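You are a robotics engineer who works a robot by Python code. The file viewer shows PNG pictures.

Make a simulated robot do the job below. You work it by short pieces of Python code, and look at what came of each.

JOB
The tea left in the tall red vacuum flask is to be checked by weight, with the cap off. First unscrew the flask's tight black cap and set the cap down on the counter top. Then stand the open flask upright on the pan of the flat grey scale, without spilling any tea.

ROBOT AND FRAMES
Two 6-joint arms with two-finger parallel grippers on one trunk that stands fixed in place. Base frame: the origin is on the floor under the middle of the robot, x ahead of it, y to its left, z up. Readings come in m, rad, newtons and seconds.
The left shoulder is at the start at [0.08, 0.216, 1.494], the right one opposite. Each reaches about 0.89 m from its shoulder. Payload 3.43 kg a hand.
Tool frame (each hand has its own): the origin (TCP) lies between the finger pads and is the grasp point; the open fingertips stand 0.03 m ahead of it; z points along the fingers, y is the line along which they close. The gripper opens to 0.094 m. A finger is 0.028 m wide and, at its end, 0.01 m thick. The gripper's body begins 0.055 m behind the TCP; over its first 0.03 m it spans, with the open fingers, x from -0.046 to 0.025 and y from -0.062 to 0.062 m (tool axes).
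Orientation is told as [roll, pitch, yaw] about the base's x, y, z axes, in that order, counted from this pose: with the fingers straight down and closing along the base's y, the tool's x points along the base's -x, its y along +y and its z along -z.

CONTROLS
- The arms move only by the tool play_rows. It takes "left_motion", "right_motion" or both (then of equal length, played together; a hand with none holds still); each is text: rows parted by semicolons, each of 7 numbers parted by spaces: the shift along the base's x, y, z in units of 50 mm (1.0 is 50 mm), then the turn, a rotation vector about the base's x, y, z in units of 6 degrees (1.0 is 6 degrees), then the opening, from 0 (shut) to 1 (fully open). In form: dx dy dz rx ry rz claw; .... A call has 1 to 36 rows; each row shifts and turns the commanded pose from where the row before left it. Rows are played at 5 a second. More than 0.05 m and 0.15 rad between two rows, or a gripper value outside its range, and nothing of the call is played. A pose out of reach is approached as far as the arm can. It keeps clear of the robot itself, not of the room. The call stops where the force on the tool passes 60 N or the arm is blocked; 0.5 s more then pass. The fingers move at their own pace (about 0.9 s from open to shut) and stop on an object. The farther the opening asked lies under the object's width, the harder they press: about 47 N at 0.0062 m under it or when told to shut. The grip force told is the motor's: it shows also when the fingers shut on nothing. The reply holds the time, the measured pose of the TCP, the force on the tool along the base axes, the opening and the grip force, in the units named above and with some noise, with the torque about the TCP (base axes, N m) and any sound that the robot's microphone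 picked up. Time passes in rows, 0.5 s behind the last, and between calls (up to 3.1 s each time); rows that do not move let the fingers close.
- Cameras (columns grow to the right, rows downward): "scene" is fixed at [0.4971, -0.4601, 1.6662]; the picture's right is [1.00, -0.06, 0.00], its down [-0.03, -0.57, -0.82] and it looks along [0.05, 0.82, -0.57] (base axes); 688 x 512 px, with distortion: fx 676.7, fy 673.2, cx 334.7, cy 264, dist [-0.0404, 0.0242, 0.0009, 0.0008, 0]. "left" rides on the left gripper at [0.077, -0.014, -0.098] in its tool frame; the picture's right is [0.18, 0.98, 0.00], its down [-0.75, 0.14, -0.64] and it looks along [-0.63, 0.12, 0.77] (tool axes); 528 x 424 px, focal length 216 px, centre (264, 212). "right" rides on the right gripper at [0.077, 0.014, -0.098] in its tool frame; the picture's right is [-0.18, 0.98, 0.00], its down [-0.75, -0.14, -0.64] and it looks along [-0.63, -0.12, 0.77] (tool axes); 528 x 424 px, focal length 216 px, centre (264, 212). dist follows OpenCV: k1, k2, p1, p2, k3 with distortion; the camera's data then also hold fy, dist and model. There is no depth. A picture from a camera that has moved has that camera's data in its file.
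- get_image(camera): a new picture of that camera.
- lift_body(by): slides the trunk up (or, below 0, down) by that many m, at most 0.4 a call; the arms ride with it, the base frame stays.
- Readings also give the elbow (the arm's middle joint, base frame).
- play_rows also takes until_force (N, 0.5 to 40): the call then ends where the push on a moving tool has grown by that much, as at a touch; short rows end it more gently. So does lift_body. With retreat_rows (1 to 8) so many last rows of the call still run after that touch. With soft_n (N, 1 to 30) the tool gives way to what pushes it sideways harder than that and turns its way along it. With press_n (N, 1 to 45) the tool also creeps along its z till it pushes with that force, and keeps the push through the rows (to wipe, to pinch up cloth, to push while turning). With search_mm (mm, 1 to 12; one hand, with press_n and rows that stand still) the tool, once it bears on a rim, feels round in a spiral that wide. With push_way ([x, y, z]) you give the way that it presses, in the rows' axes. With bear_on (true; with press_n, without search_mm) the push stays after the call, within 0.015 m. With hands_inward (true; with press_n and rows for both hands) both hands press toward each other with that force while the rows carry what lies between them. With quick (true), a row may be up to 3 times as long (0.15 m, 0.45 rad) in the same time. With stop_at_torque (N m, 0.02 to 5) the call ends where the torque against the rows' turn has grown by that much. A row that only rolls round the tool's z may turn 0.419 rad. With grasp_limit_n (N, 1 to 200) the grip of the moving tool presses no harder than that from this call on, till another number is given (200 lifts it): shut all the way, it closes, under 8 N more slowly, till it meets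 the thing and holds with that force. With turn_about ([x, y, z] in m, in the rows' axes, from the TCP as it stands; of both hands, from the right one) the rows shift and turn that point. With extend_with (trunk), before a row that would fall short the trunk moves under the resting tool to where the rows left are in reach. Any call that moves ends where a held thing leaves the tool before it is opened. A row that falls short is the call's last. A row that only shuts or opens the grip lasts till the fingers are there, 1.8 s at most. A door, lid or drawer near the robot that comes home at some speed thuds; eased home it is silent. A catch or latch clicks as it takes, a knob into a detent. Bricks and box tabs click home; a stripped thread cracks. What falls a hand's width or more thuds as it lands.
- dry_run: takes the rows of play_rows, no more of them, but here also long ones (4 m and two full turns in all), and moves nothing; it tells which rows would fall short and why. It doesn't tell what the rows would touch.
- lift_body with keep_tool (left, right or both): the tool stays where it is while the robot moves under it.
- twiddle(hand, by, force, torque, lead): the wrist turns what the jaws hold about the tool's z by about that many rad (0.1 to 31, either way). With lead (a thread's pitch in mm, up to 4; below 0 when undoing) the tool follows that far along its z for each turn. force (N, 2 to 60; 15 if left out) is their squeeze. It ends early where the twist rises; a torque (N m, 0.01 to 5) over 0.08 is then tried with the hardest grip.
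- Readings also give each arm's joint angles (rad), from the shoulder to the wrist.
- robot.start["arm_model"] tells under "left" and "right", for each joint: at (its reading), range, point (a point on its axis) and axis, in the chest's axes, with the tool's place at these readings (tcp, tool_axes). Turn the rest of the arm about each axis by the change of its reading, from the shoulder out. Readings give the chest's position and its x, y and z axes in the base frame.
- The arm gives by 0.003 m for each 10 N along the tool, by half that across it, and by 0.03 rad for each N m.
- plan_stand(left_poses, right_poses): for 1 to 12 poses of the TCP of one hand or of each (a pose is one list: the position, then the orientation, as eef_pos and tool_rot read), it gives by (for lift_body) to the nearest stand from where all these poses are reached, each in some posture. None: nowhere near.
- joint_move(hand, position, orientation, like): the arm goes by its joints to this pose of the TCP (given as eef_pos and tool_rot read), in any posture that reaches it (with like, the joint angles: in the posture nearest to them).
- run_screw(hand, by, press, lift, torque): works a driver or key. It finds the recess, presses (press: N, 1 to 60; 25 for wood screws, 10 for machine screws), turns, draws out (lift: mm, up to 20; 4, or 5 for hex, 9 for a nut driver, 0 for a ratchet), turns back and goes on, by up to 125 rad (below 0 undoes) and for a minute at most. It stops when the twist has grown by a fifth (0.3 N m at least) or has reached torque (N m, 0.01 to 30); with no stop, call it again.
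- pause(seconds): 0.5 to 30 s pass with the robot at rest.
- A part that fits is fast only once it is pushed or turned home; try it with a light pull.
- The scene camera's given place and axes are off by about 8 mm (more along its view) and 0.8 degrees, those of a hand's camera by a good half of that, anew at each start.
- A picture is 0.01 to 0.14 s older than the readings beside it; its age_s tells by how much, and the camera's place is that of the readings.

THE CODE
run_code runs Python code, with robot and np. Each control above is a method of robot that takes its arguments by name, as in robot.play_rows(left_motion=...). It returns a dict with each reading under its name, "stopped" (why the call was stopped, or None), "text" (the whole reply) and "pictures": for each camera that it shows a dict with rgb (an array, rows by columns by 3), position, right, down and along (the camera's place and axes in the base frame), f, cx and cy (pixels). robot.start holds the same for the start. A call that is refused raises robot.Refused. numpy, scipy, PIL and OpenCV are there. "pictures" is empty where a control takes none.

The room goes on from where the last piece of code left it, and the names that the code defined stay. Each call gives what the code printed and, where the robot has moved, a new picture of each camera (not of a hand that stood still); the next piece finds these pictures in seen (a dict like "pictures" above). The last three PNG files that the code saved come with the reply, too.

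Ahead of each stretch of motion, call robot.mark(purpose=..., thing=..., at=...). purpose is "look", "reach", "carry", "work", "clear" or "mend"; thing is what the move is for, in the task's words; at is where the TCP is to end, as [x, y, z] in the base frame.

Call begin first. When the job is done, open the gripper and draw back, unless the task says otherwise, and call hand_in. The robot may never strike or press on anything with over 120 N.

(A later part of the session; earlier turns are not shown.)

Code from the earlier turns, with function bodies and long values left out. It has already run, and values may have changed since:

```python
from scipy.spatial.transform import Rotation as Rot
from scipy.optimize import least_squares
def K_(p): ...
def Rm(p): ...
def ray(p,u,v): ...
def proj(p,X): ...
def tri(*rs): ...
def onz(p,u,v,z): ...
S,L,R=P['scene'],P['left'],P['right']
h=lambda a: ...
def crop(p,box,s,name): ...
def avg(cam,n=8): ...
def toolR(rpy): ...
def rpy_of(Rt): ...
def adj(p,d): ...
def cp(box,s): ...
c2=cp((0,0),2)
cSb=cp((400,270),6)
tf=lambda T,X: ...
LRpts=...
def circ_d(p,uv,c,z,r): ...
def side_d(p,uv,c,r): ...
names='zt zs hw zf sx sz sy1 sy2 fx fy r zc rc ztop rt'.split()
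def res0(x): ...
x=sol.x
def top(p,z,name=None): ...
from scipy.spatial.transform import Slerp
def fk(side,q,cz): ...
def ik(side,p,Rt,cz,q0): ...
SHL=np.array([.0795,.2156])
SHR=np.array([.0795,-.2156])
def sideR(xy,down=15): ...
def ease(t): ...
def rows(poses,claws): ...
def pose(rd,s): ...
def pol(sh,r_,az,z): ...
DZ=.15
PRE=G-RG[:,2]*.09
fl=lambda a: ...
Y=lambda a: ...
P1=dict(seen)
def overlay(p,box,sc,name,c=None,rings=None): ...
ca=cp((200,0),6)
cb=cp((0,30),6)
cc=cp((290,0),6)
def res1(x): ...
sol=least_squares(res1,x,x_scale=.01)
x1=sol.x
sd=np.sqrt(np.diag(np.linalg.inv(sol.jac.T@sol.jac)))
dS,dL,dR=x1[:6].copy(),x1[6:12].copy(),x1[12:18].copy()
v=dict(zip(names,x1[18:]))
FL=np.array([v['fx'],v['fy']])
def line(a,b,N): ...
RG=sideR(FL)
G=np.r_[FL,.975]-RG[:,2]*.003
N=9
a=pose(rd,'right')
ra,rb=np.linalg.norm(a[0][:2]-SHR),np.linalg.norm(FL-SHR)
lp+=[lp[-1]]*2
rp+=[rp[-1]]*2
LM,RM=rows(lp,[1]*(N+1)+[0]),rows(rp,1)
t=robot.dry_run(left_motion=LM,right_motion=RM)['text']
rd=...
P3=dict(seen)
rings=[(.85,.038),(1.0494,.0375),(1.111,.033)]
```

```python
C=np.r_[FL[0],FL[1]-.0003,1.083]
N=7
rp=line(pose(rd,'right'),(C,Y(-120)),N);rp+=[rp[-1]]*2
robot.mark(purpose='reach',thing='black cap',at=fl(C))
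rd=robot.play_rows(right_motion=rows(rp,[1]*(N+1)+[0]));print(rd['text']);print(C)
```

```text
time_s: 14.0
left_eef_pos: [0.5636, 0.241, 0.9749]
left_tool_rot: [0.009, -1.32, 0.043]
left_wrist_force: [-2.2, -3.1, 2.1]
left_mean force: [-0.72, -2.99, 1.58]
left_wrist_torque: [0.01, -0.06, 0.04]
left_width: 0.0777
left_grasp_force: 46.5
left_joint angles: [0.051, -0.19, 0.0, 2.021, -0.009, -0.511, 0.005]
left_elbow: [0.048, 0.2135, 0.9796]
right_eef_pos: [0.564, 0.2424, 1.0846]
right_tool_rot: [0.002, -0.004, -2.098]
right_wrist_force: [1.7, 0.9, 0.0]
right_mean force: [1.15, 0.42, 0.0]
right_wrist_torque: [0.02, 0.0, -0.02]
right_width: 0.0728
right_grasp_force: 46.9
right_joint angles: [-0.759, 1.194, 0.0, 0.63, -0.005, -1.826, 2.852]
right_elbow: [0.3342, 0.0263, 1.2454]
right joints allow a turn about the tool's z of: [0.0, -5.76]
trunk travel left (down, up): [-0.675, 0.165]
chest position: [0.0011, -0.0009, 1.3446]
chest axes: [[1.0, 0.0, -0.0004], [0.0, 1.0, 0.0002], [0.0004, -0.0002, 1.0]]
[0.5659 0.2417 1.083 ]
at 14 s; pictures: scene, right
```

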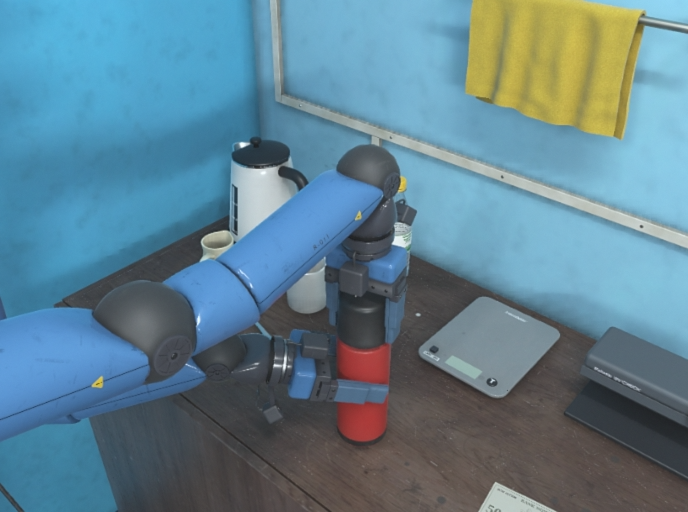

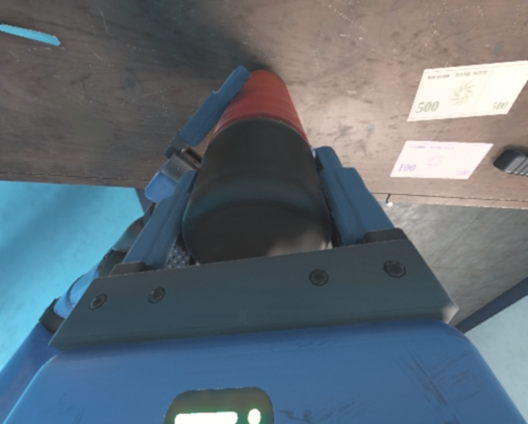

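```python
def brief(rd):
    print('stopped',rd['stopped'])
    for k,v_ in rd.items():
        if k not in('text','pictures','stopped','chest axes') and 'elbow' not in k: print(k,v_)
def turn(degs,pitch=.0035): return '; '.join(f'0 0 {pitch*d/360/.05:.5f} 0 0 {d/6:.4f} 0' for d in degs)
robot.mark(purpose='work',thing='black cap',at=fl(C))
rd=robot.play_rows(right_motion=turn([2,3,4,5,6,8,10,12,14,14,12]));print(rd['text'])
```

```text
time_s: 16.8
left_eef_pos: [0.5614, 0.2448, 0.9761]
left_tool_rot: [0.036, -1.317, 0.022]
left_wrist_force: [-2.9, 3.2, 2.4]
left_wrist_torque: [0.07, 0.04, -0.01]
left_width: 0.0766
left_grasp_force: 42.5
left_joint angles: [0.056, -0.192, 0.0, 2.023, -0.003, -0.513, -0.007]
left_elbow: [0.0444, 0.2156, 0.9835]
right_eef_pos: [0.5659, 0.2447, 1.0839]
right_tool_rot: [0.005, -0.004, -0.523]
right_wrist_force: [1.6, -1.0, -0.1]
right_wrist_torque: [0.09, 0.09, -0.07]
right_width: 0.0728
right_grasp_force: 46.7
right_joint angles: [-0.757, 1.189, 0.0, 0.642, -0.002, -1.826, 1.281]
right_elbow: [0.3343, 0.0254, 1.2431]
right joints allow a turn about the tool's z of: [1.571, -4.189]
trunk travel left (down, up): [-0.675, 0.165]
chest position: [-0.0002, 0.0015, 1.3442]
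chest axes: [[1.0, 0.0001, 0.0001], [-0.0001, 1.0, -0.0006], [-0.0001, 0.0006, 1.0]]
at 17 s; pictures: scene, right
```

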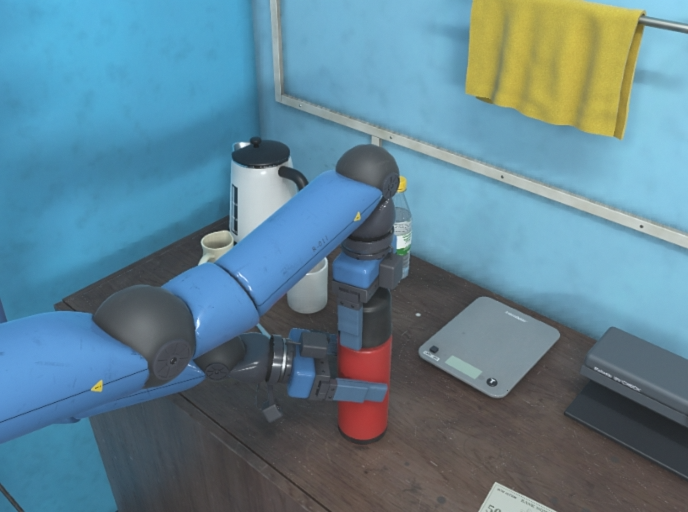

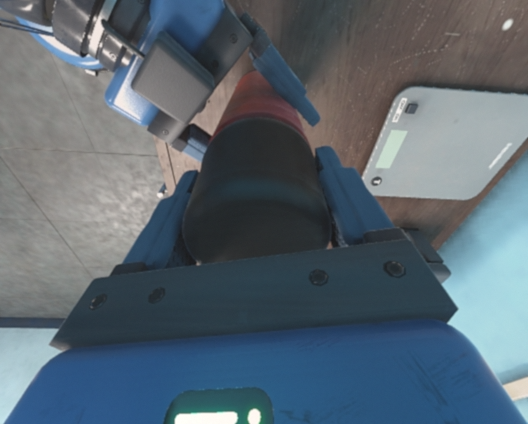

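```python
robot.mark(purpose='work',thing='black cap',at=fl(C+[0,0,.003]))
rd=robot.play_rows(right_motion=turn([10,16]+[19]*10+[13,7]));print(rd['text'])
```

```text
time_s: 19.9
left_eef_pos: [0.5614, 0.2444, 0.9761]
left_tool_rot: [0.033, -1.317, 0.026]
left_wrist_force: [-2.8, 4.1, 2.9]
left_wrist_torque: [0.17, -0.2, 0.02]
left_width: 0.0766
left_grasp_force: 42.0
left_joint angles: [0.054, -0.192, 0.0, 2.025, -0.01, -0.513, 0.002]
left_elbow: [0.0444, 0.2156, 0.9835]
right_eef_pos: [0.5667, 0.2432, 1.087]
right_tool_rot: [-0.007, 0.004, -2.684]
right_wrist_force: [4.1, 2.2, -0.4]
right_wrist_torque: [0.3, -0.16, -0.07]
right_width: 0.0728
right_grasp_force: 46.4
right_joint angles: [-0.754, 1.194, 0.0, 0.642, 0.005, -1.829, -2.843]
right_elbow: [0.337, 0.0222, 1.248]
right joints allow a turn about the tool's z of: [5.76, -0.175]
trunk travel left (down, up): [-0.675, 0.165]
chest position: [0.0003, 0.0016, 1.3442]
chest axes: [[1.0, 0.0001, -0.0003], [-0.0001, 1.0, -0.0006], [0.0003, 0.0006, 1.0]]
at 20 s; pictures: scene, right
```

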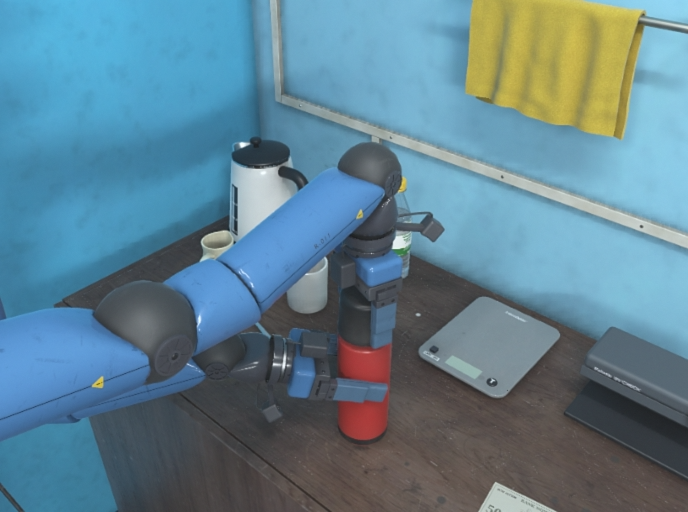

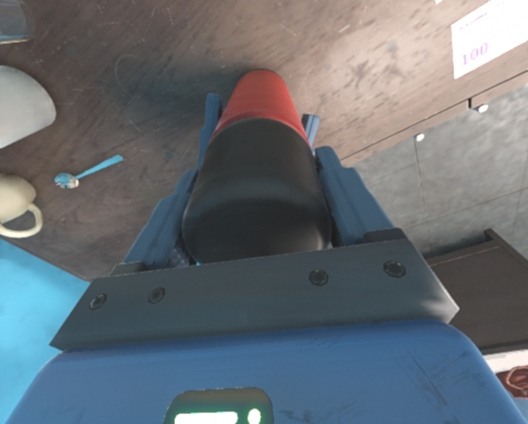

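```python
rd5=rd;P5=dict(seen)
robot.mark(purpose='work',thing='black cap',at=fl(C+[0,0,.014]))
rd=robot.play_rows(right_motion='; '.join(['0 0 0.03 0 0 0 0']*7),until_force=4);print(rd['text'])
```

```text
time_s: 21.0
left_eef_pos: [0.5608, 0.2426, 0.9759]
left_tool_rot: [0.017, -1.317, 0.037]
left_wrist_force: [-0.7, -2.1, -0.3]
left_wrist_torque: [0.02, -0.12, 0.02]
left_width: 0.0766
left_grasp_force: 42.5
left_joint angles: [0.054, -0.194, 0.0, 2.026, -0.01, -0.515, 0.005]
left_elbow: [0.0444, 0.2156, 0.9835]
right_eef_pos: [0.5666, 0.2428, 1.0869]
right_tool_rot: [-0.003, 0.002, -2.685]
right_wrist_force: [1.6, 1.3, -1.1]
right_wrist_torque: [0.06, -0.05, -0.03]
right_width: 0.0728
right_grasp_force: 47.4
right_joint angles: [-0.756, 1.196, 0.0, 0.637, 0.003, -1.829, -2.845]
right_elbow: [0.3351, 0.0232, 1.2474]
right joints allow a turn about the tool's z of: [5.76, -0.175]
trunk travel left (down, up): [-0.676, 0.164]
chest position: [-0.0003, 0.0002, 1.3447]
chest axes: [[1.0, -0.0003, -0.0005], [0.0003, 1.0, -0.0002], [0.0005, 0.0002, 1.0]]
stopped in row 3 (right hand): the force on the tool changed by as much as was asked; the commanded pose now lies on the row's line, as far along as the tool got
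at 21 s; pictures: scene
```

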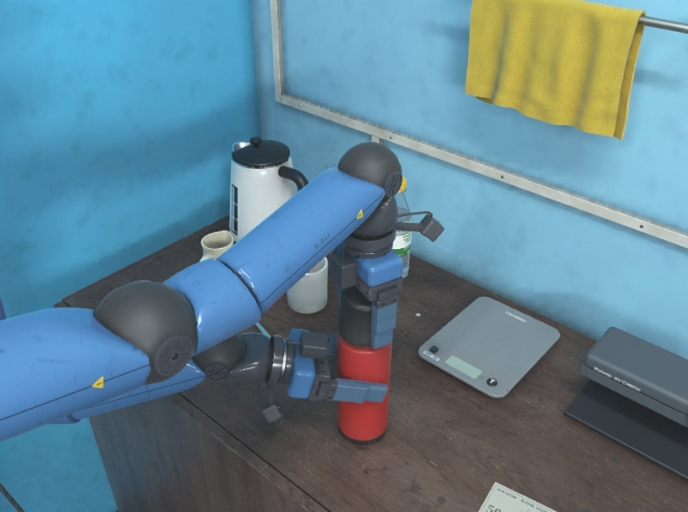

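```python
robot.mark(purpose='work',thing='black cap',at=fl(C+[0,0,.004]))
back=[10,20]+[23]*12+[14,6]
m='0 0 0 0 0 0 0.95; '+'; '.join(f'0 0 0 0 0 {-d/6:.4f} 0.95' for d in back)+'; 0 0 0 0 0 0 0'
rd=robot.play_rows(right_motion=m);print(sum(back));print(rd['text'])
if rd['stopped'] is None and rd['right_grasp_force']>35 and abs(rd['right_width']-.073)<.003 and np.linalg.norm(rd['right_wrist_force'])<10:
    rd=robot.play_rows(right_motion=turn([8,15]+[19]*6+[15,8]));print(rd['text'])
```

```text
326
time_s: 26.0
left_eef_pos: [0.5609, 0.243, 0.9759]
left_tool_rot: [0.009, -1.314, 0.048]
left_wrist_force: [-1.5, 1.5, 0.0]
left_wrist_torque: [-0.07, 0.06, -0.02]
left_width: 0.0766
left_grasp_force: 42.3
left_joint angles: [0.056, -0.192, 0.0, 2.026, -0.003, -0.518, 0.002]
left_elbow: [0.0444, 0.2156, 0.9835]
right_eef_pos: [0.5668, 0.2424, 1.0871]
right_tool_rot: [0.007, -0.003, -2.098]
right_wrist_force: [2.7, -2.0, 2.0]
right_wrist_torque: [0.0, -0.07, -0.03]
right_width: 0.0736
right_grasp_force: 46.5
right_joint angles: [-0.757, 1.196, 0.0, 0.639, -0.007, -1.833, 2.854]
right_elbow: [0.3351, 0.0232, 1.2474]
right joints allow a turn about the tool's z of: [0.0, -5.76]
trunk travel left (down, up): [-0.676, 0.164]
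chest position: [-0.0004, 0.0003, 1.3448]
chest axes: [[1.0, 0.0, -0.0004], [0.0, 1.0, -0.0003], [0.0004, 0.0003, 1.0]]
time_s: 28.4
left_eef_pos: [0.5607, 0.2425, 0.976]
left_tool_rot: [0.023, -1.315, 0.034]
left_wrist_force: [-2.6, -0.1, -0.3]
left_wrist_torque: [0.08, -0.07, -0.01]
left_width: 0.0766
left_grasp_force: 42.1
left_joint angles: [0.054, -0.194, 0.0, 2.026, -0.007, -0.517, 0.0]
left_elbow: [0.0444, 0.2156, 0.9835]
right_eef_pos: [0.5642, 0.2432, 1.0874]
right_tool_rot: [0.001, -0.008, 0.706]
right_wrist_force: [2.7, 1.6, 0.4]
right_wrist_torque: [0.04, -0.1, 0.03]
right_width: 0.0736
right_grasp_force: 46.2
right_joint angles: [-0.756, 1.182, 0.0, 0.668, 0.002, -1.84, 0.051]
right_elbow: [0.3346, 0.0258, 1.2406]
right joints allow a turn about the tool's z of: [2.793, -2.967]
trunk travel left (down, up): [-0.676, 0.164]
chest position: [-0.0002, 0.0003, 1.3447]
chest axes: [[1.0, 0.0, -0.0006], [0.0, 1.0, -0.0002], [0.0006, 0.0002, 1.0]]
at 28 s; pictures: scene, right
```

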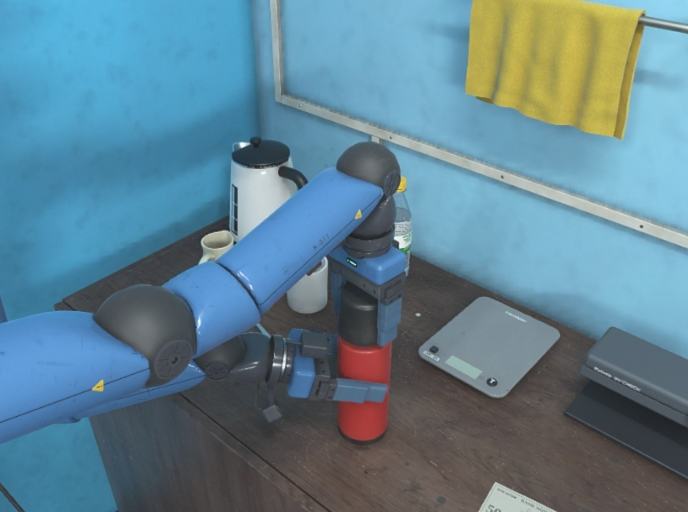

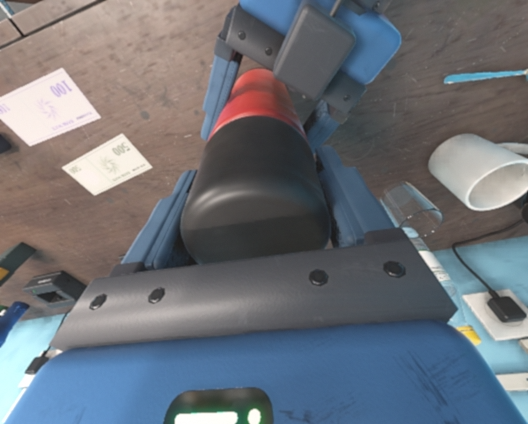

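```python
rd6=rd
robot.mark(purpose='work',thing='black cap',at=fl(C+[0,0,.025]))
rd=robot.play_rows(right_motion='; '.join(f'0 0 {d/50} 0 0 0 0' for d in[1.5,2,2.5,3,3.5,4,4]),until_force=5);print(rd['text'])
```

```text
time_s: 30.2
left_eef_pos: [0.5608, 0.2427, 0.9759]
left_tool_rot: [0.016, -1.314, 0.04]
left_wrist_force: [-1.9, -0.2, 0.0]
left_wrist_torque: [0.0, 0.01, -0.01]
left_width: 0.0766
left_grasp_force: 41.2
left_joint angles: [0.054, -0.194, 0.0, 2.026, -0.005, -0.518, 0.0]
left_elbow: [0.0444, 0.2156, 0.9835]
right_eef_pos: [0.5651, 0.2415, 1.108]
right_tool_rot: [0.003, -0.008, 0.7]
right_wrist_force: [0.4, 0.4, -1.4]
right_wrist_torque: [0.02, -0.03, -0.02]
right_width: 0.0736
right_grasp_force: 46.4
right_joint angles: [-0.757, 1.204, 0.0, 0.686, 0.0, -1.881, 0.058]
right_elbow: [0.3354, 0.0262, 1.2465]
right joints allow a turn about the tool's z of: [2.793, -2.967]
trunk travel left (down, up): [-0.676, 0.164]
chest position: [-0.0003, 0.0003, 1.3447]
chest axes: [[1.0, 0.0, -0.0005], [0.0, 1.0, -0.0003], [0.0005, 0.0003, 1.0]]
at 30 s; pictures: scene, right
```

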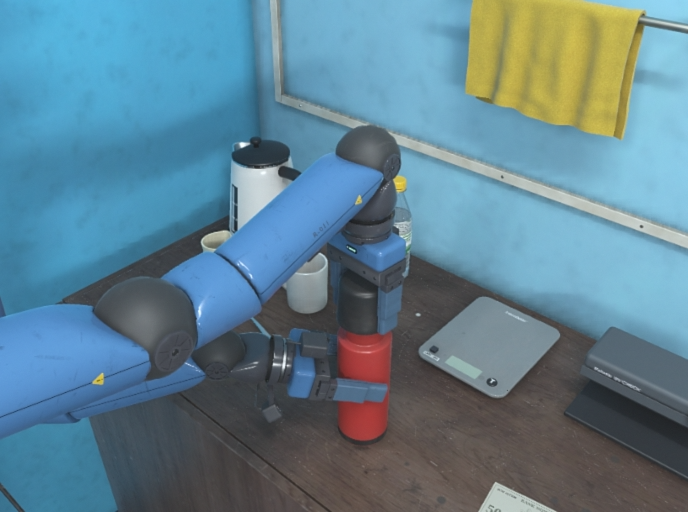

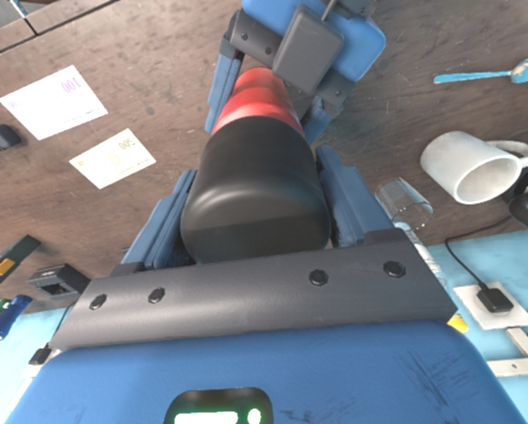

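```python
robot.mark(purpose='carry',thing='black cap',at=[.565,.242,1.161])
rd=robot.play_rows(right_motion='; '.join(f'0 0 {d/50} 0 0 0 0' for d in[7,12,14,13,7]));print(rd['text'])
P7=rd['pictures'];rd7=rd
p=robot.get_image(camera='scene')['pictures']['scene']
overlay(adj(p,dS),(290,220,440,460),5,'b.png',rings=[(.85,.038)])
```

```text
time_s: 31.4
left_eef_pos: [0.5623, 0.2429, 0.9762]
left_tool_rot: [0.013, -1.31, 0.043]
left_wrist_force: [-0.2, 1.1, -0.8]
left_wrist_torque: [-0.05, 0.15, -0.01]
left_width: 0.0766
left_grasp_force: 42.5
left_joint angles: [0.054, -0.19, 0.0, 2.026, -0.003, -0.525, 0.0]
left_elbow: [0.0479, 0.214, 0.9788]
right_eef_pos: [0.565, 0.2429, 1.1624]
right_tool_rot: [0.003, -0.008, 0.7]
right_wrist_force: [0.3, -0.6, 0.0]
right_wrist_torque: [-0.01, 0.0, 0.0]
right_width: 0.0736
right_grasp_force: 46.3
right_joint angles: [-0.757, 1.286, 0.0, 0.684, 0.002, -1.962, 0.058]
right_elbow: [0.3409, 0.0311, 1.2775]
right joints allow a turn about the tool's z of: [2.793, -2.967]
trunk travel left (down, up): [-0.676, 0.164]
chest position: [-0.0004, 0.0004, 1.3447]
chest axes: [[1.0, 0.0, -0.0005], [0.0, 1.0, -0.0003], [0.0005, 0.0003, 1.0]]
at 31 s; pictures: scene, right, b.png
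```

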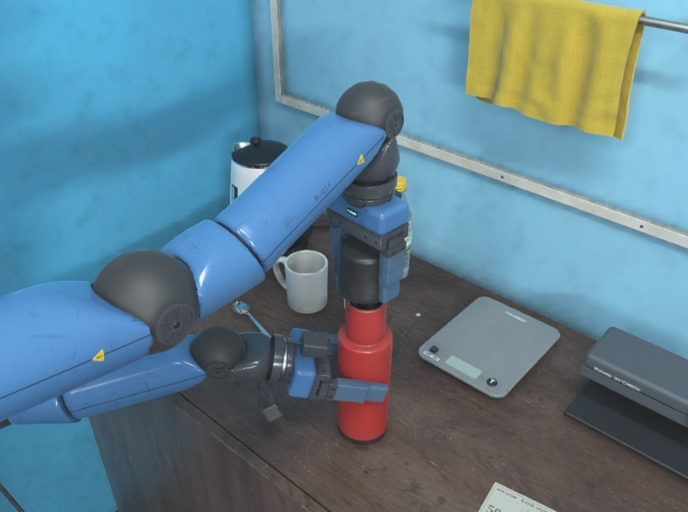

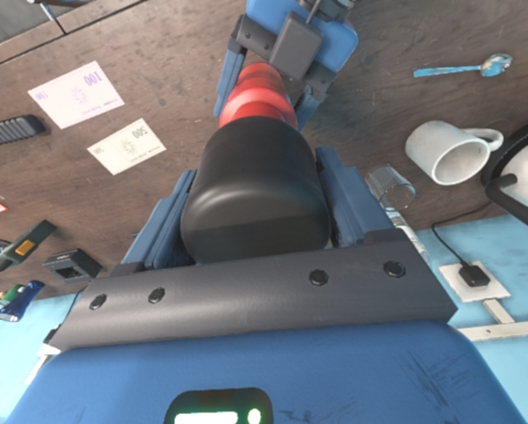

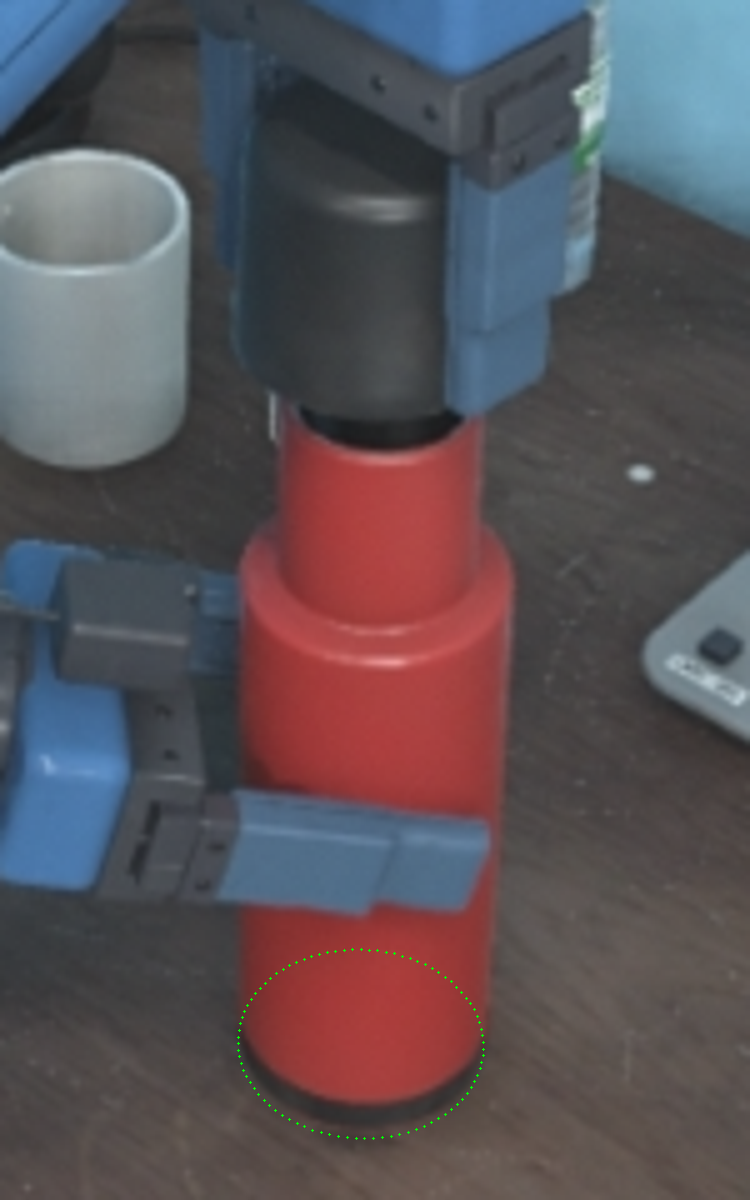

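```python
from scipy.special import comb
def bez(ctrl,Ra,Rb,N,ez=ease):
    ctrl=np.array(ctrl,float);n=len(ctrl)-1;t=np.linspace(0,1,400)
    B=sum(comb(n,k)*(t**k*(1-t)**(n-k))[:,None]*ctrl[k] for k in range(n+1))
    s_=np.r_[0,np.cumsum(np.linalg.norm(np.diff(B,axis=0),axis=1))];s_/=s_[-1]
    sl=Slerp([0,1],Rot.from_matrix([Ra,Rb]))
    return [(np.array([np.interp(ez(i/N),s_,B[:,k]) for k in range(3)]),sl(min(1,ez(i/N))).as_matrix()) for i in range(N+1)]
a=pose(rd,'right');PUT=np.array([.619,.092,.896])
rp=bez([a[0],[.64,.165,1.168],[.665,.09,1.17],[.622,.092,1.03],PUT],a[1],Y(55),16)
q=np.array(rd['right_joint angles'])
for p_,R_ in rp:
    q,e=ik('right',p_,R_,1.3447,q);print(p_,round(np.linalg.norm(p_[:2]-FL),3),q.round(2),round(e,4))
RM=rows(rp,0)
t=robot.dry_run(right_motion=RM+'; 0 0 -0.36 0 0 0 0')['text'];print(t)
ok=all(np.linalg.norm(p_[:2]-FL)>.115 or p_[2]>1.15 for p_,_ in rp);print(ok)
if t.startswith('every') and ok:
    robot.mark(purpose='carry',thing='black cap',at=[.619,.092,.884])
    rd=robot.play_rows(right_motion=RM);print(rd['text'])
    if rd['stopped'] is None:
        rd=robot.play_rows(right_motion='; '.join(f'0 0 {-d/50} 0 0 0 0' for d in[4,3,2,2,2,2,2,2,2]),until_force=3);print(rd['text'])
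```

```text
[0.565  0.2429 1.1624] 0.001 [-0.76  1.29 -0.    0.67  0.   -1.95  0.06] 0.0
[0.568  0.2397 1.1626] 0.003 [-0.75  1.29 -0.    0.67  0.   -1.95  0.05] 0.0
[0.5764 0.2307 1.1632] 0.015 [-0.73  1.29 -0.    0.67  0.   -1.96  0.02] 0.0
[0.5888 0.2161 1.1638] 0.035 [-0.7   1.29 -0.    0.67  0.   -1.96 -0.02] 0.0
[0.6039 0.1963 1.1635] 0.059 [-0.66  1.29 -0.    0.68  0.   -1.96 -0.07] 0.0
[0.6197 0.1718 1.1596] 0.088 [-0.62  1.27 -0.    0.71  0.   -1.97 -0.14] 0.0
[0.6327 0.1446 1.1469] 0.118 [-0.58  1.23  0.    0.76  0.   -1.98 -0.2 ] 0.0
[0.6387 0.1216 1.1215] 0.141 [-0.54  1.16  0.    0.83  0.   -1.98 -0.26] 0.0
[0.638  0.1072 1.0883] 0.153 [-0.52  1.08  0.    0.89  0.   -1.96 -0.31] 0.0
[0.6344 0.0992 1.0531] 0.158 [-0.52  1.01  0.    0.91  0.   -1.92 -0.34] 0.0
[0.63   0.0951 1.0185] 0.16 [-0.51  0.95  0.    0.91  0.   -1.87 -0.36] 0.0
[0.626  0.0931 0.9859] 0.161 [-0.51  0.92  0.    0.89  0.   -1.8  -0.39] 0.0
[0.6229 0.0923 0.9567] 0.16 [-0.52  0.89  0.    0.85  0.   -1.74 -0.4 ] 0.0
[0.6208 0.092  0.9319] 0.16 [-0.52  0.88 -0.    0.79  0.   -1.67 -0.42] 0.0
[0.6196 0.092  0.9127] 0.159 [-0.52  0.88 -0.    0.73  0.   -1.61 -0.43] 0.0
[0.6191 0.092  0.9004] 0.159 [-0.52  0.88  0.    0.68  0.   -1.57 -0.44] 0.0
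[0.619 0.092 0.896] 0.159 [-0.52  0.89 -0.    0.66  0.   -1.55 -0.44] 0.0
every row is in reach
True
time_s: 35.0
left_eef_pos: [0.5622, 0.2429, 0.9762]
left_tool_rot: [0.013, -1.311, 0.044]
left_wrist_force: [0.0, 0.1, -0.6]
left_wrist_torque: [0.02, 0.16, -0.03]
left_width: 0.0766
left_grasp_force: 42.3
left_joint angles: [0.054, -0.19, 0.0, 2.026, -0.003, -0.525, 0.0]
left_elbow: [0.0479, 0.214, 0.9788]
right_eef_pos: [0.6204, 0.0915, 0.8942]
right_tool_rot: [0.0, 0.008, 0.956]
right_wrist_force: [0.6, 0.7, -1.0]
right_wrist_torque: [0.0, 0.02, 0.01]
right_width: 0.0736
right_grasp_force: 46.3
right_joint angles: [-0.518, 0.895, 0.0, 0.644, -0.002, -1.545, -0.438]
right_elbow: [0.3466, -0.0643, 1.147]
right joints allow a turn about the tool's z of: [3.316, -2.443]
trunk travel left (down, up): [-0.676, 0.164]
chest position: [-0.0003, 0.0003, 1.3447]
chest axes: [[1.0, 0.0, -0.0005], [0.0, 1.0, -0.0003], [0.0005, 0.0003, 1.0]]
time_s: 36.6
left_eef_pos: [0.5623, 0.243, 0.9762]
left_tool_rot: [0.01, -1.308, 0.044]
left_wrist_force: [0.2, 1.5, -0.4]
left_wrist_torque: [-0.09, 0.1, -0.03]
left_width: 0.0766
left_grasp_force: 42.3
left_joint angles: [0.056, -0.188, 0.0, 2.025, -0.002, -0.527, -0.002]
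left_elbow: [0.0479, 0.214, 0.9788]
right_eef_pos: [0.6188, 0.0936, 0.8856]
right_tool_rot: [0.002, 0.008, 0.956]
right_wrist_force: [1.1, -0.4, -1.0]
right_wrist_torque: [-0.02, -0.02, 0.01]
right_width: 0.0736
right_grasp_force: 46.4
right_joint angles: [-0.52, 0.902, 0.0, 0.6, -0.002, -1.508, -0.436]
right_elbow: [0.3493, -0.064, 1.1472]
right joints allow a turn about the tool's z of: [3.316, -2.443]
trunk travel left (down, up): [-0.676, 0.164]
chest position: [-0.0007, 0.0002, 1.3448]
chest axes: [[1.0, 0.0, -0.0002], [0.0, 1.0, -0.0001], [0.0002, 0.0001, 1.0]]
stopped in row 6 (right hand): the force on the tool changed by as much as was asked; the commanded pose now lies on the row's line, as far along as the tool got
at 37 s; pictures: scene, right
```

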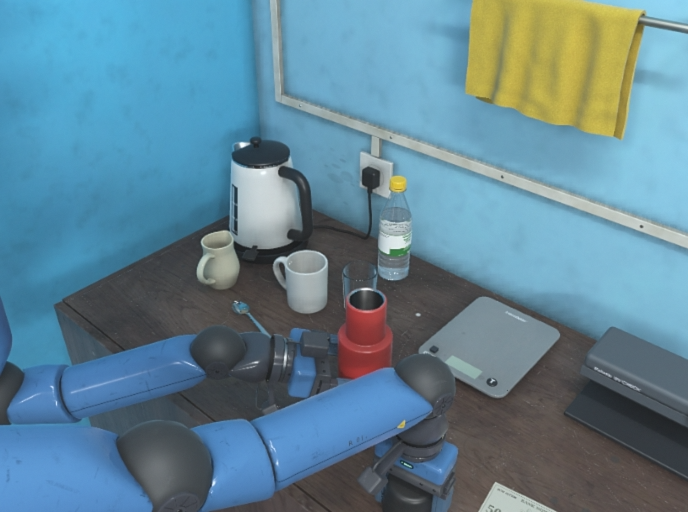

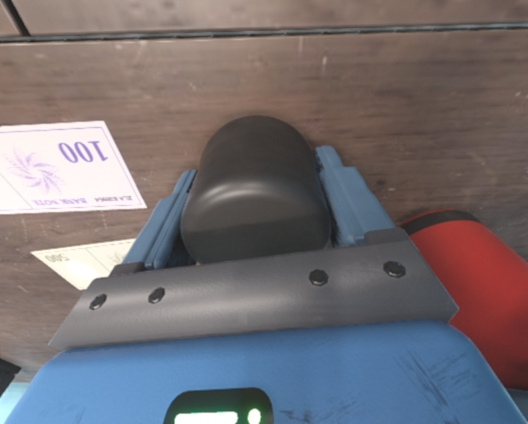

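```python
a=pose(rd,'right');END=np.array([.69,-.07,1.01])
rp=bez([a[0],a[0]+[0,0,.09],a[0]+[0,0,.125],a[0]+[.005,-.01,.13],END],a[1],a[1],12)
for p_,_ in rp[:7]:print(p_)
RM='0 0 0 0 0 0 1; '+rows(rp,1)
t=robot.dry_run(right_motion=RM)['text'];print(t)
if t.startswith('every'):
    robot.mark(purpose='clear',thing='black cap',at=fl(END))
    rd=robot.play_rows(right_motion=RM);print(rd['text'])
P8={c:avg(c,4) for c in['scene','left']};rd8=rd
rings=[(.85,.038),(1.043,.038),(1.108,.027)]
overlay(adj(P8['scene'],dS),(310,270,430,460),6,'a.png',rings=rings)
overlay(adj(P8['left'],dL),(150,0,450,290),4,'b.png',rings=[(z,.0385) for z in(.93,.95,.97,.99)])
```

```text
[0.6188 0.0936 0.8856]
[0.6188 0.0936 0.8911]
[0.6188 0.0936 0.9064]
[0.6189 0.0934 0.9294]
[0.6194 0.0924 0.9583]
[0.6227 0.0849 0.9897]
[0.6344 0.0584 1.0072]
every row is in reach
time_s: 40.0
left_eef_pos: [0.5623, 0.2429, 0.9762]
left_tool_rot: [0.011, -1.31, 0.044]
left_wrist_force: [1.3, 0.9, 1.4]
left_wrist_torque: [-0.04, 0.11, -0.02]
left_width: 0.0766
left_grasp_force: 42.1
left_joint angles: [0.056, -0.188, 0.0, 2.025, -0.002, -0.525, -0.002]
left_elbow: [0.0479, 0.214, 0.9788]
right_eef_pos: [0.6895, -0.0719, 1.0101]
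right_tool_rot: [0.002, 0.008, 0.958]
right_wrist_force: [0.2, -0.5, -0.3]
right_wrist_torque: [0.0, -0.02, 0.02]
right_width: 0.0936
right_grasp_force: 0.1
right_joint angles: [-0.232, 0.934, 0.0, 0.93, -0.003, -1.869, -0.726]
right_elbow: [0.3839, -0.1405, 1.1602]
right joints allow a turn about the tool's z of: [3.665, -2.269]
trunk travel left (down, up): [-0.676, 0.164]
chest position: [-0.0007, -0.0, 1.3448]
chest axes: [[1.0, 0.0001, -0.0002], [-0.0001, 1.0, 0.0], [0.0002, 0.0, 1.0]]
at 40 s; pictures: scene, right, a.png, b.png
```

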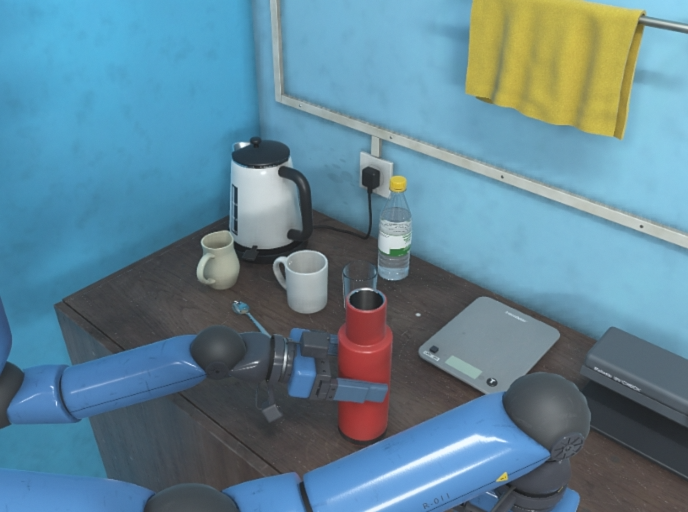

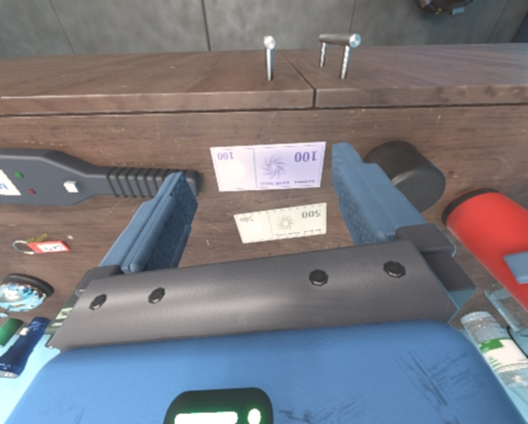

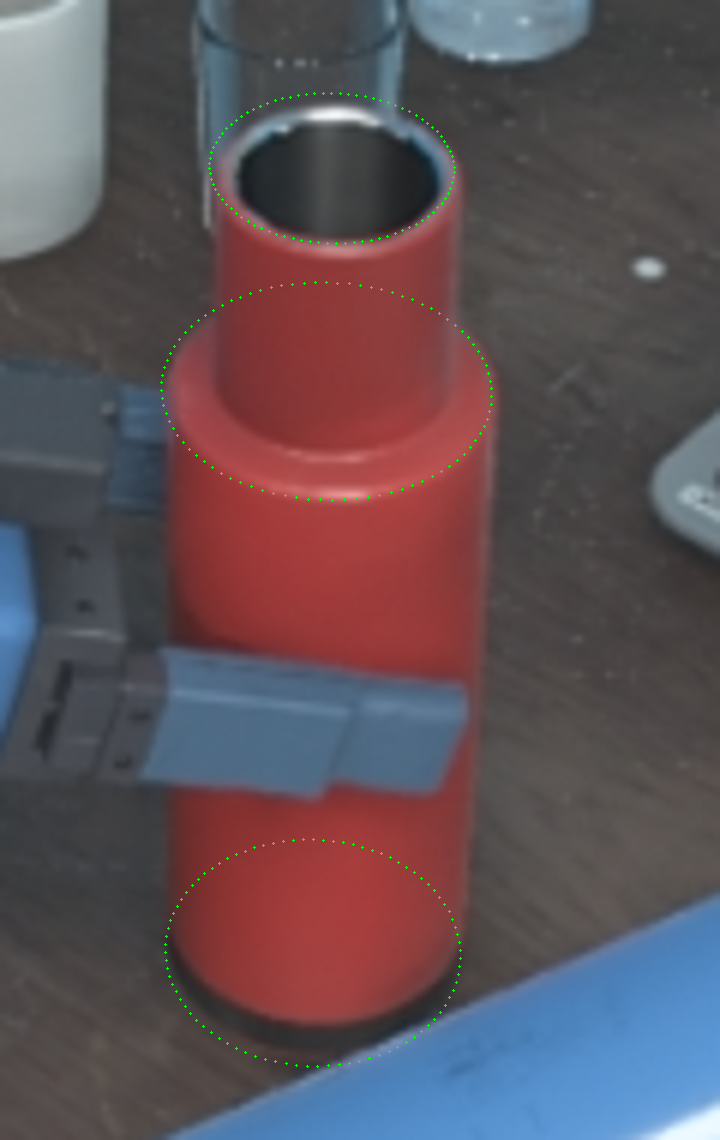

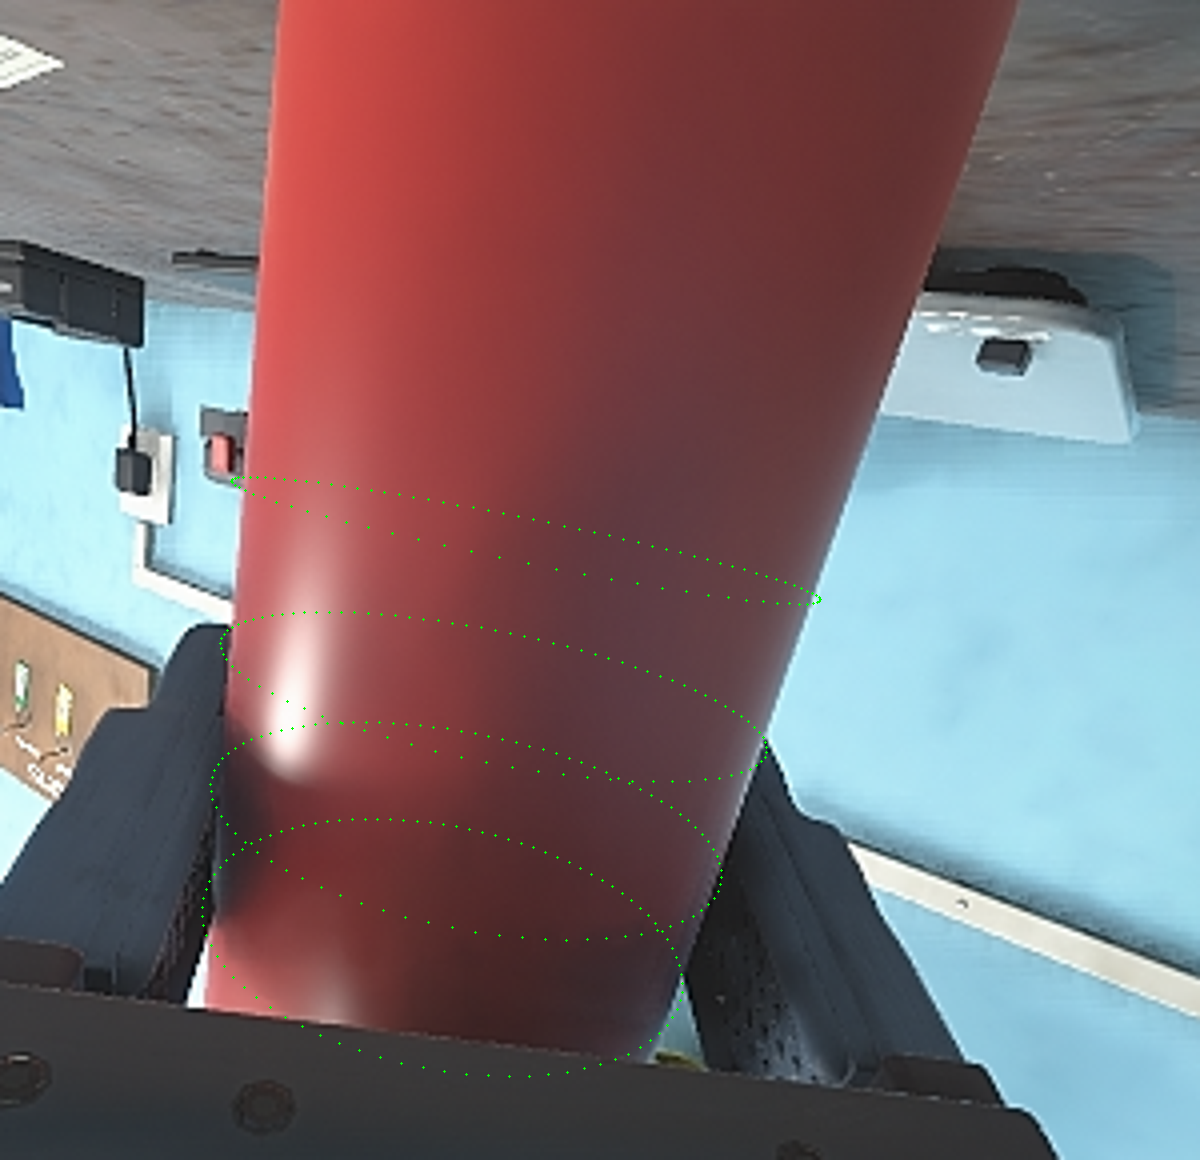

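```python
s=adj(S,dS)
cor=np.array([onz(s,*cSb(a_)[0],.868) for a_ in[(88,497),(598,785),(985,372),(485,143)]])
bk=(cor[2]+cor[3]-cor[0]-cor[1])[:2];bk/=np.linalg.norm(bk);PAN=cor.mean(0)[:2]+.017*bk;print(cor,PAN)
a=pose(rd,'left');Fnow=np.array([.567,.243,.85])
dy=np.arctan2(*(PAN-SHL)[::-1])-np.arctan2(*(Fnow[:2]-SHL)[::-1]);Rz=Rot.from_rotvec([0,0,dy]).as_matrix()
T=np.r_[PAN,.868]+Rz@(a[0]-Fnow);RT=Rz@a[1];print(T,rpy_of(RT))
mj=lambda t:.5*(10*t**3-15*t**4+6*t**5)+.5*ease(t)
lp=bez([a[0],a[0]+[0,0,.06],a[0]+[.01,.007,.075],T+[-.01,-.007,.055],T+[0,0,.05],T+[0,0,.016]],a[1],RT,26,mj)
for p_,_ in lp[::2]:print(p_,round(p_[2]-a[0][2]+.85,3))
LM=rows(lp,0)
t=robot.dry_run(left_motion=LM+'; 0 0 -0.4 0 0 0 0')['text'];print(t)
if t.startswith('every'):
    robot.mark(purpose='carry',thing='open red vacuum flask',at=fl(T))
    rd=robot.play_rows(left_motion=LM);print(rd['text'])
    P9=rd['pictures']
    overlay(adj(P9['scene'],dS),(400,170,600,420),4,'a.png',c=PAN,rings=[(.868,.038),(.882,.038),(1.075,.038),(1.137,.027)])
```

```text
[[0.6685 0.3883 0.868 ]
 [0.7861 0.2691 0.868 ]
 [0.9425 0.4256 0.868 ]
 [0.8196 0.5451 0.868 ]] [0.8161 0.4191]
[0.8115 0.4181 0.9942] [ 0.011  -1.31    0.2575]
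[0.5623 0.2429 0.9762] 0.85
[0.5623 0.2429 0.9799] 0.854
[0.5631 0.2434 0.9925] 0.866
[0.5706 0.2487 1.0127] 0.887
[0.593  0.2644 1.0285] 0.902
[0.6243 0.2865 1.0372] 0.911
[0.6603 0.3118 1.0419] 0.916
[0.6978 0.3381 1.0438] 0.918
[0.734  0.3636 1.0435] 0.917
[0.7661 0.3862 1.041 ] 0.915
[0.7918 0.4042 1.0357] 0.91
[0.8081 0.4156 1.0256] 0.899
[0.8115 0.418  1.0139] 0.888
[0.8115 0.4181 1.0102] 0.884
every row is in reach
time_s: 46.2
left_eef_pos: [0.8104, 0.4192, 1.0122]
left_tool_rot: [0.001, -1.308, 0.272]
left_wrist_force: [0.1, -0.4, -7.9]
left_wrist_torque: [0.01, 0.07, -0.02]
left_width: 0.0766
left_grasp_force: 42.6
left_joint angles: [0.269, 0.614, 0.0, 1.059, -0.01, -0.363, 0.009]
left_elbow: [0.3122, 0.28, 1.0675]
right_eef_pos: [0.6915, -0.072, 1.0091]
right_tool_rot: [0.002, 0.009, 0.956]
right_wrist_force: [0.8, -0.8, 0.6]
right_wrist_torque: [-0.02, 0.03, 0.01]
right_width: 0.0936
right_grasp_force: 0.1
right_joint angles: [-0.232, 0.935, 0.0, 0.927, -0.003, -1.868, -0.724]
right_elbow: [0.3839, -0.1405, 1.1602]
left joints allow a turn about the tool's z of: [2.967, -2.967]
trunk travel left (down, up): [-0.676, 0.164]
chest position: [0.0016, 0.0003, 1.3455]
chest axes: [[1.0, 0.0, -0.0013], [0.0, 1.0, -0.0006], [0.0013, 0.0006, 1.0]]
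Traceback (most recent call last):
  File "code23", line 17, in <module>
    overlay(adj(P9['scene'],dS),(400,170,600,420),4,'a.png',c=PAN,rings=[(.868,.038),(.882,.038),(1.075,.038),(1.137,.027)])
                ~~^^^^^^^^^
KeyError: 'scene'
at 46 s; pictures: scene, left
```

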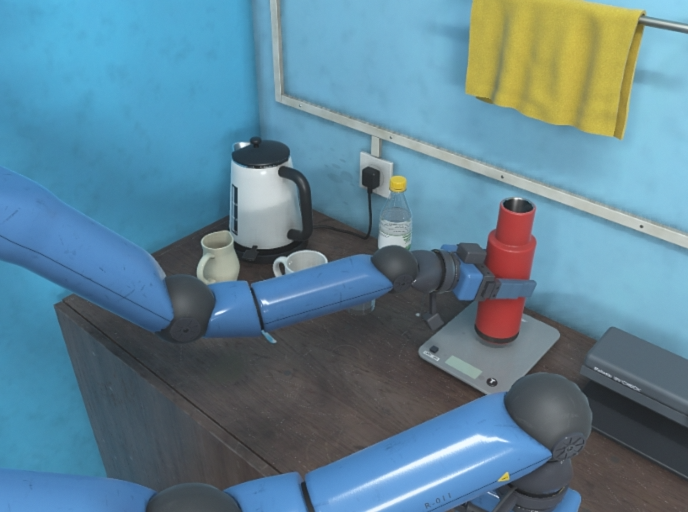

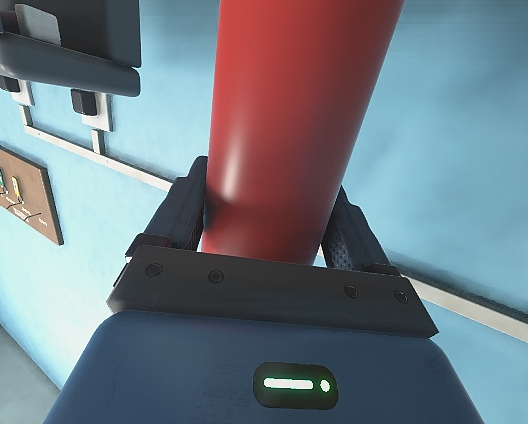

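```python
overlay(adj(seen['scene'],dS),(400,170,600,420),4,'a.png',c=PAN,rings=[(.868,.038),(.886,.038),(1.079,.038),(1.141,.027)])
robot.mark(purpose='carry',thing='open red vacuum flask',at=fl(T))
rd=robot.play_rows(left_motion='; '.join(f'0 0 {-d/50} 0 0 0 0' for d in[3,4,4,3,2,2,2,2,2,2,2]),until_force=8);print(rd['text'])
overlay(adj(avg('scene',3),dS),(400,170,600,420),4,'b.png',c=PAN,rings=[(.868,.038),(1.061,.038),(1.123,.027)])
```

```text
time_s: 48.7
left_eef_pos: [0.8107, 0.4186, 0.9933]
left_tool_rot: [0.012, -1.314, 0.262]
left_wrist_force: [1.4, 1.0, -2.0]
left_wrist_torque: [-0.02, 0.01, -0.01]
left_width: 0.0766
left_grasp_force: 41.5
left_joint angles: [0.269, 0.621, 0.0, 0.99, -0.012, -0.297, 0.009]
left_elbow: [0.3149, 0.2799, 1.0697]
right_eef_pos: [0.69, -0.0727, 1.0081]
right_tool_rot: [0.002, 0.008, 0.956]
right_wrist_force: [-0.4, -0.3, -0.2]
right_wrist_torque: [0.04, -0.02, 0.02]
right_width: 0.0936
right_grasp_force: 0.1
right_joint angles: [-0.232, 0.934, 0.0, 0.929, -0.003, -1.868, -0.724]
right_elbow: [0.3839, -0.1405, 1.1602]
left joints allow a turn about the tool's z of: [2.967, -2.967]
trunk travel left (down, up): [-0.676, 0.164]
chest position: [0.0011, 0.0, 1.3439]
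chest axes: [[1.0, 0.0, -0.0003], [0.0, 1.0, -0.0001], [0.0003, 0.0001, 1.0]]
stopped in row 10 (left hand): the force on the tool changed by as much as was asked; the commanded pose now lies on the row's line, as far along as the tool got
at 49 s; pictures: scene, left, a.png, b.png
```

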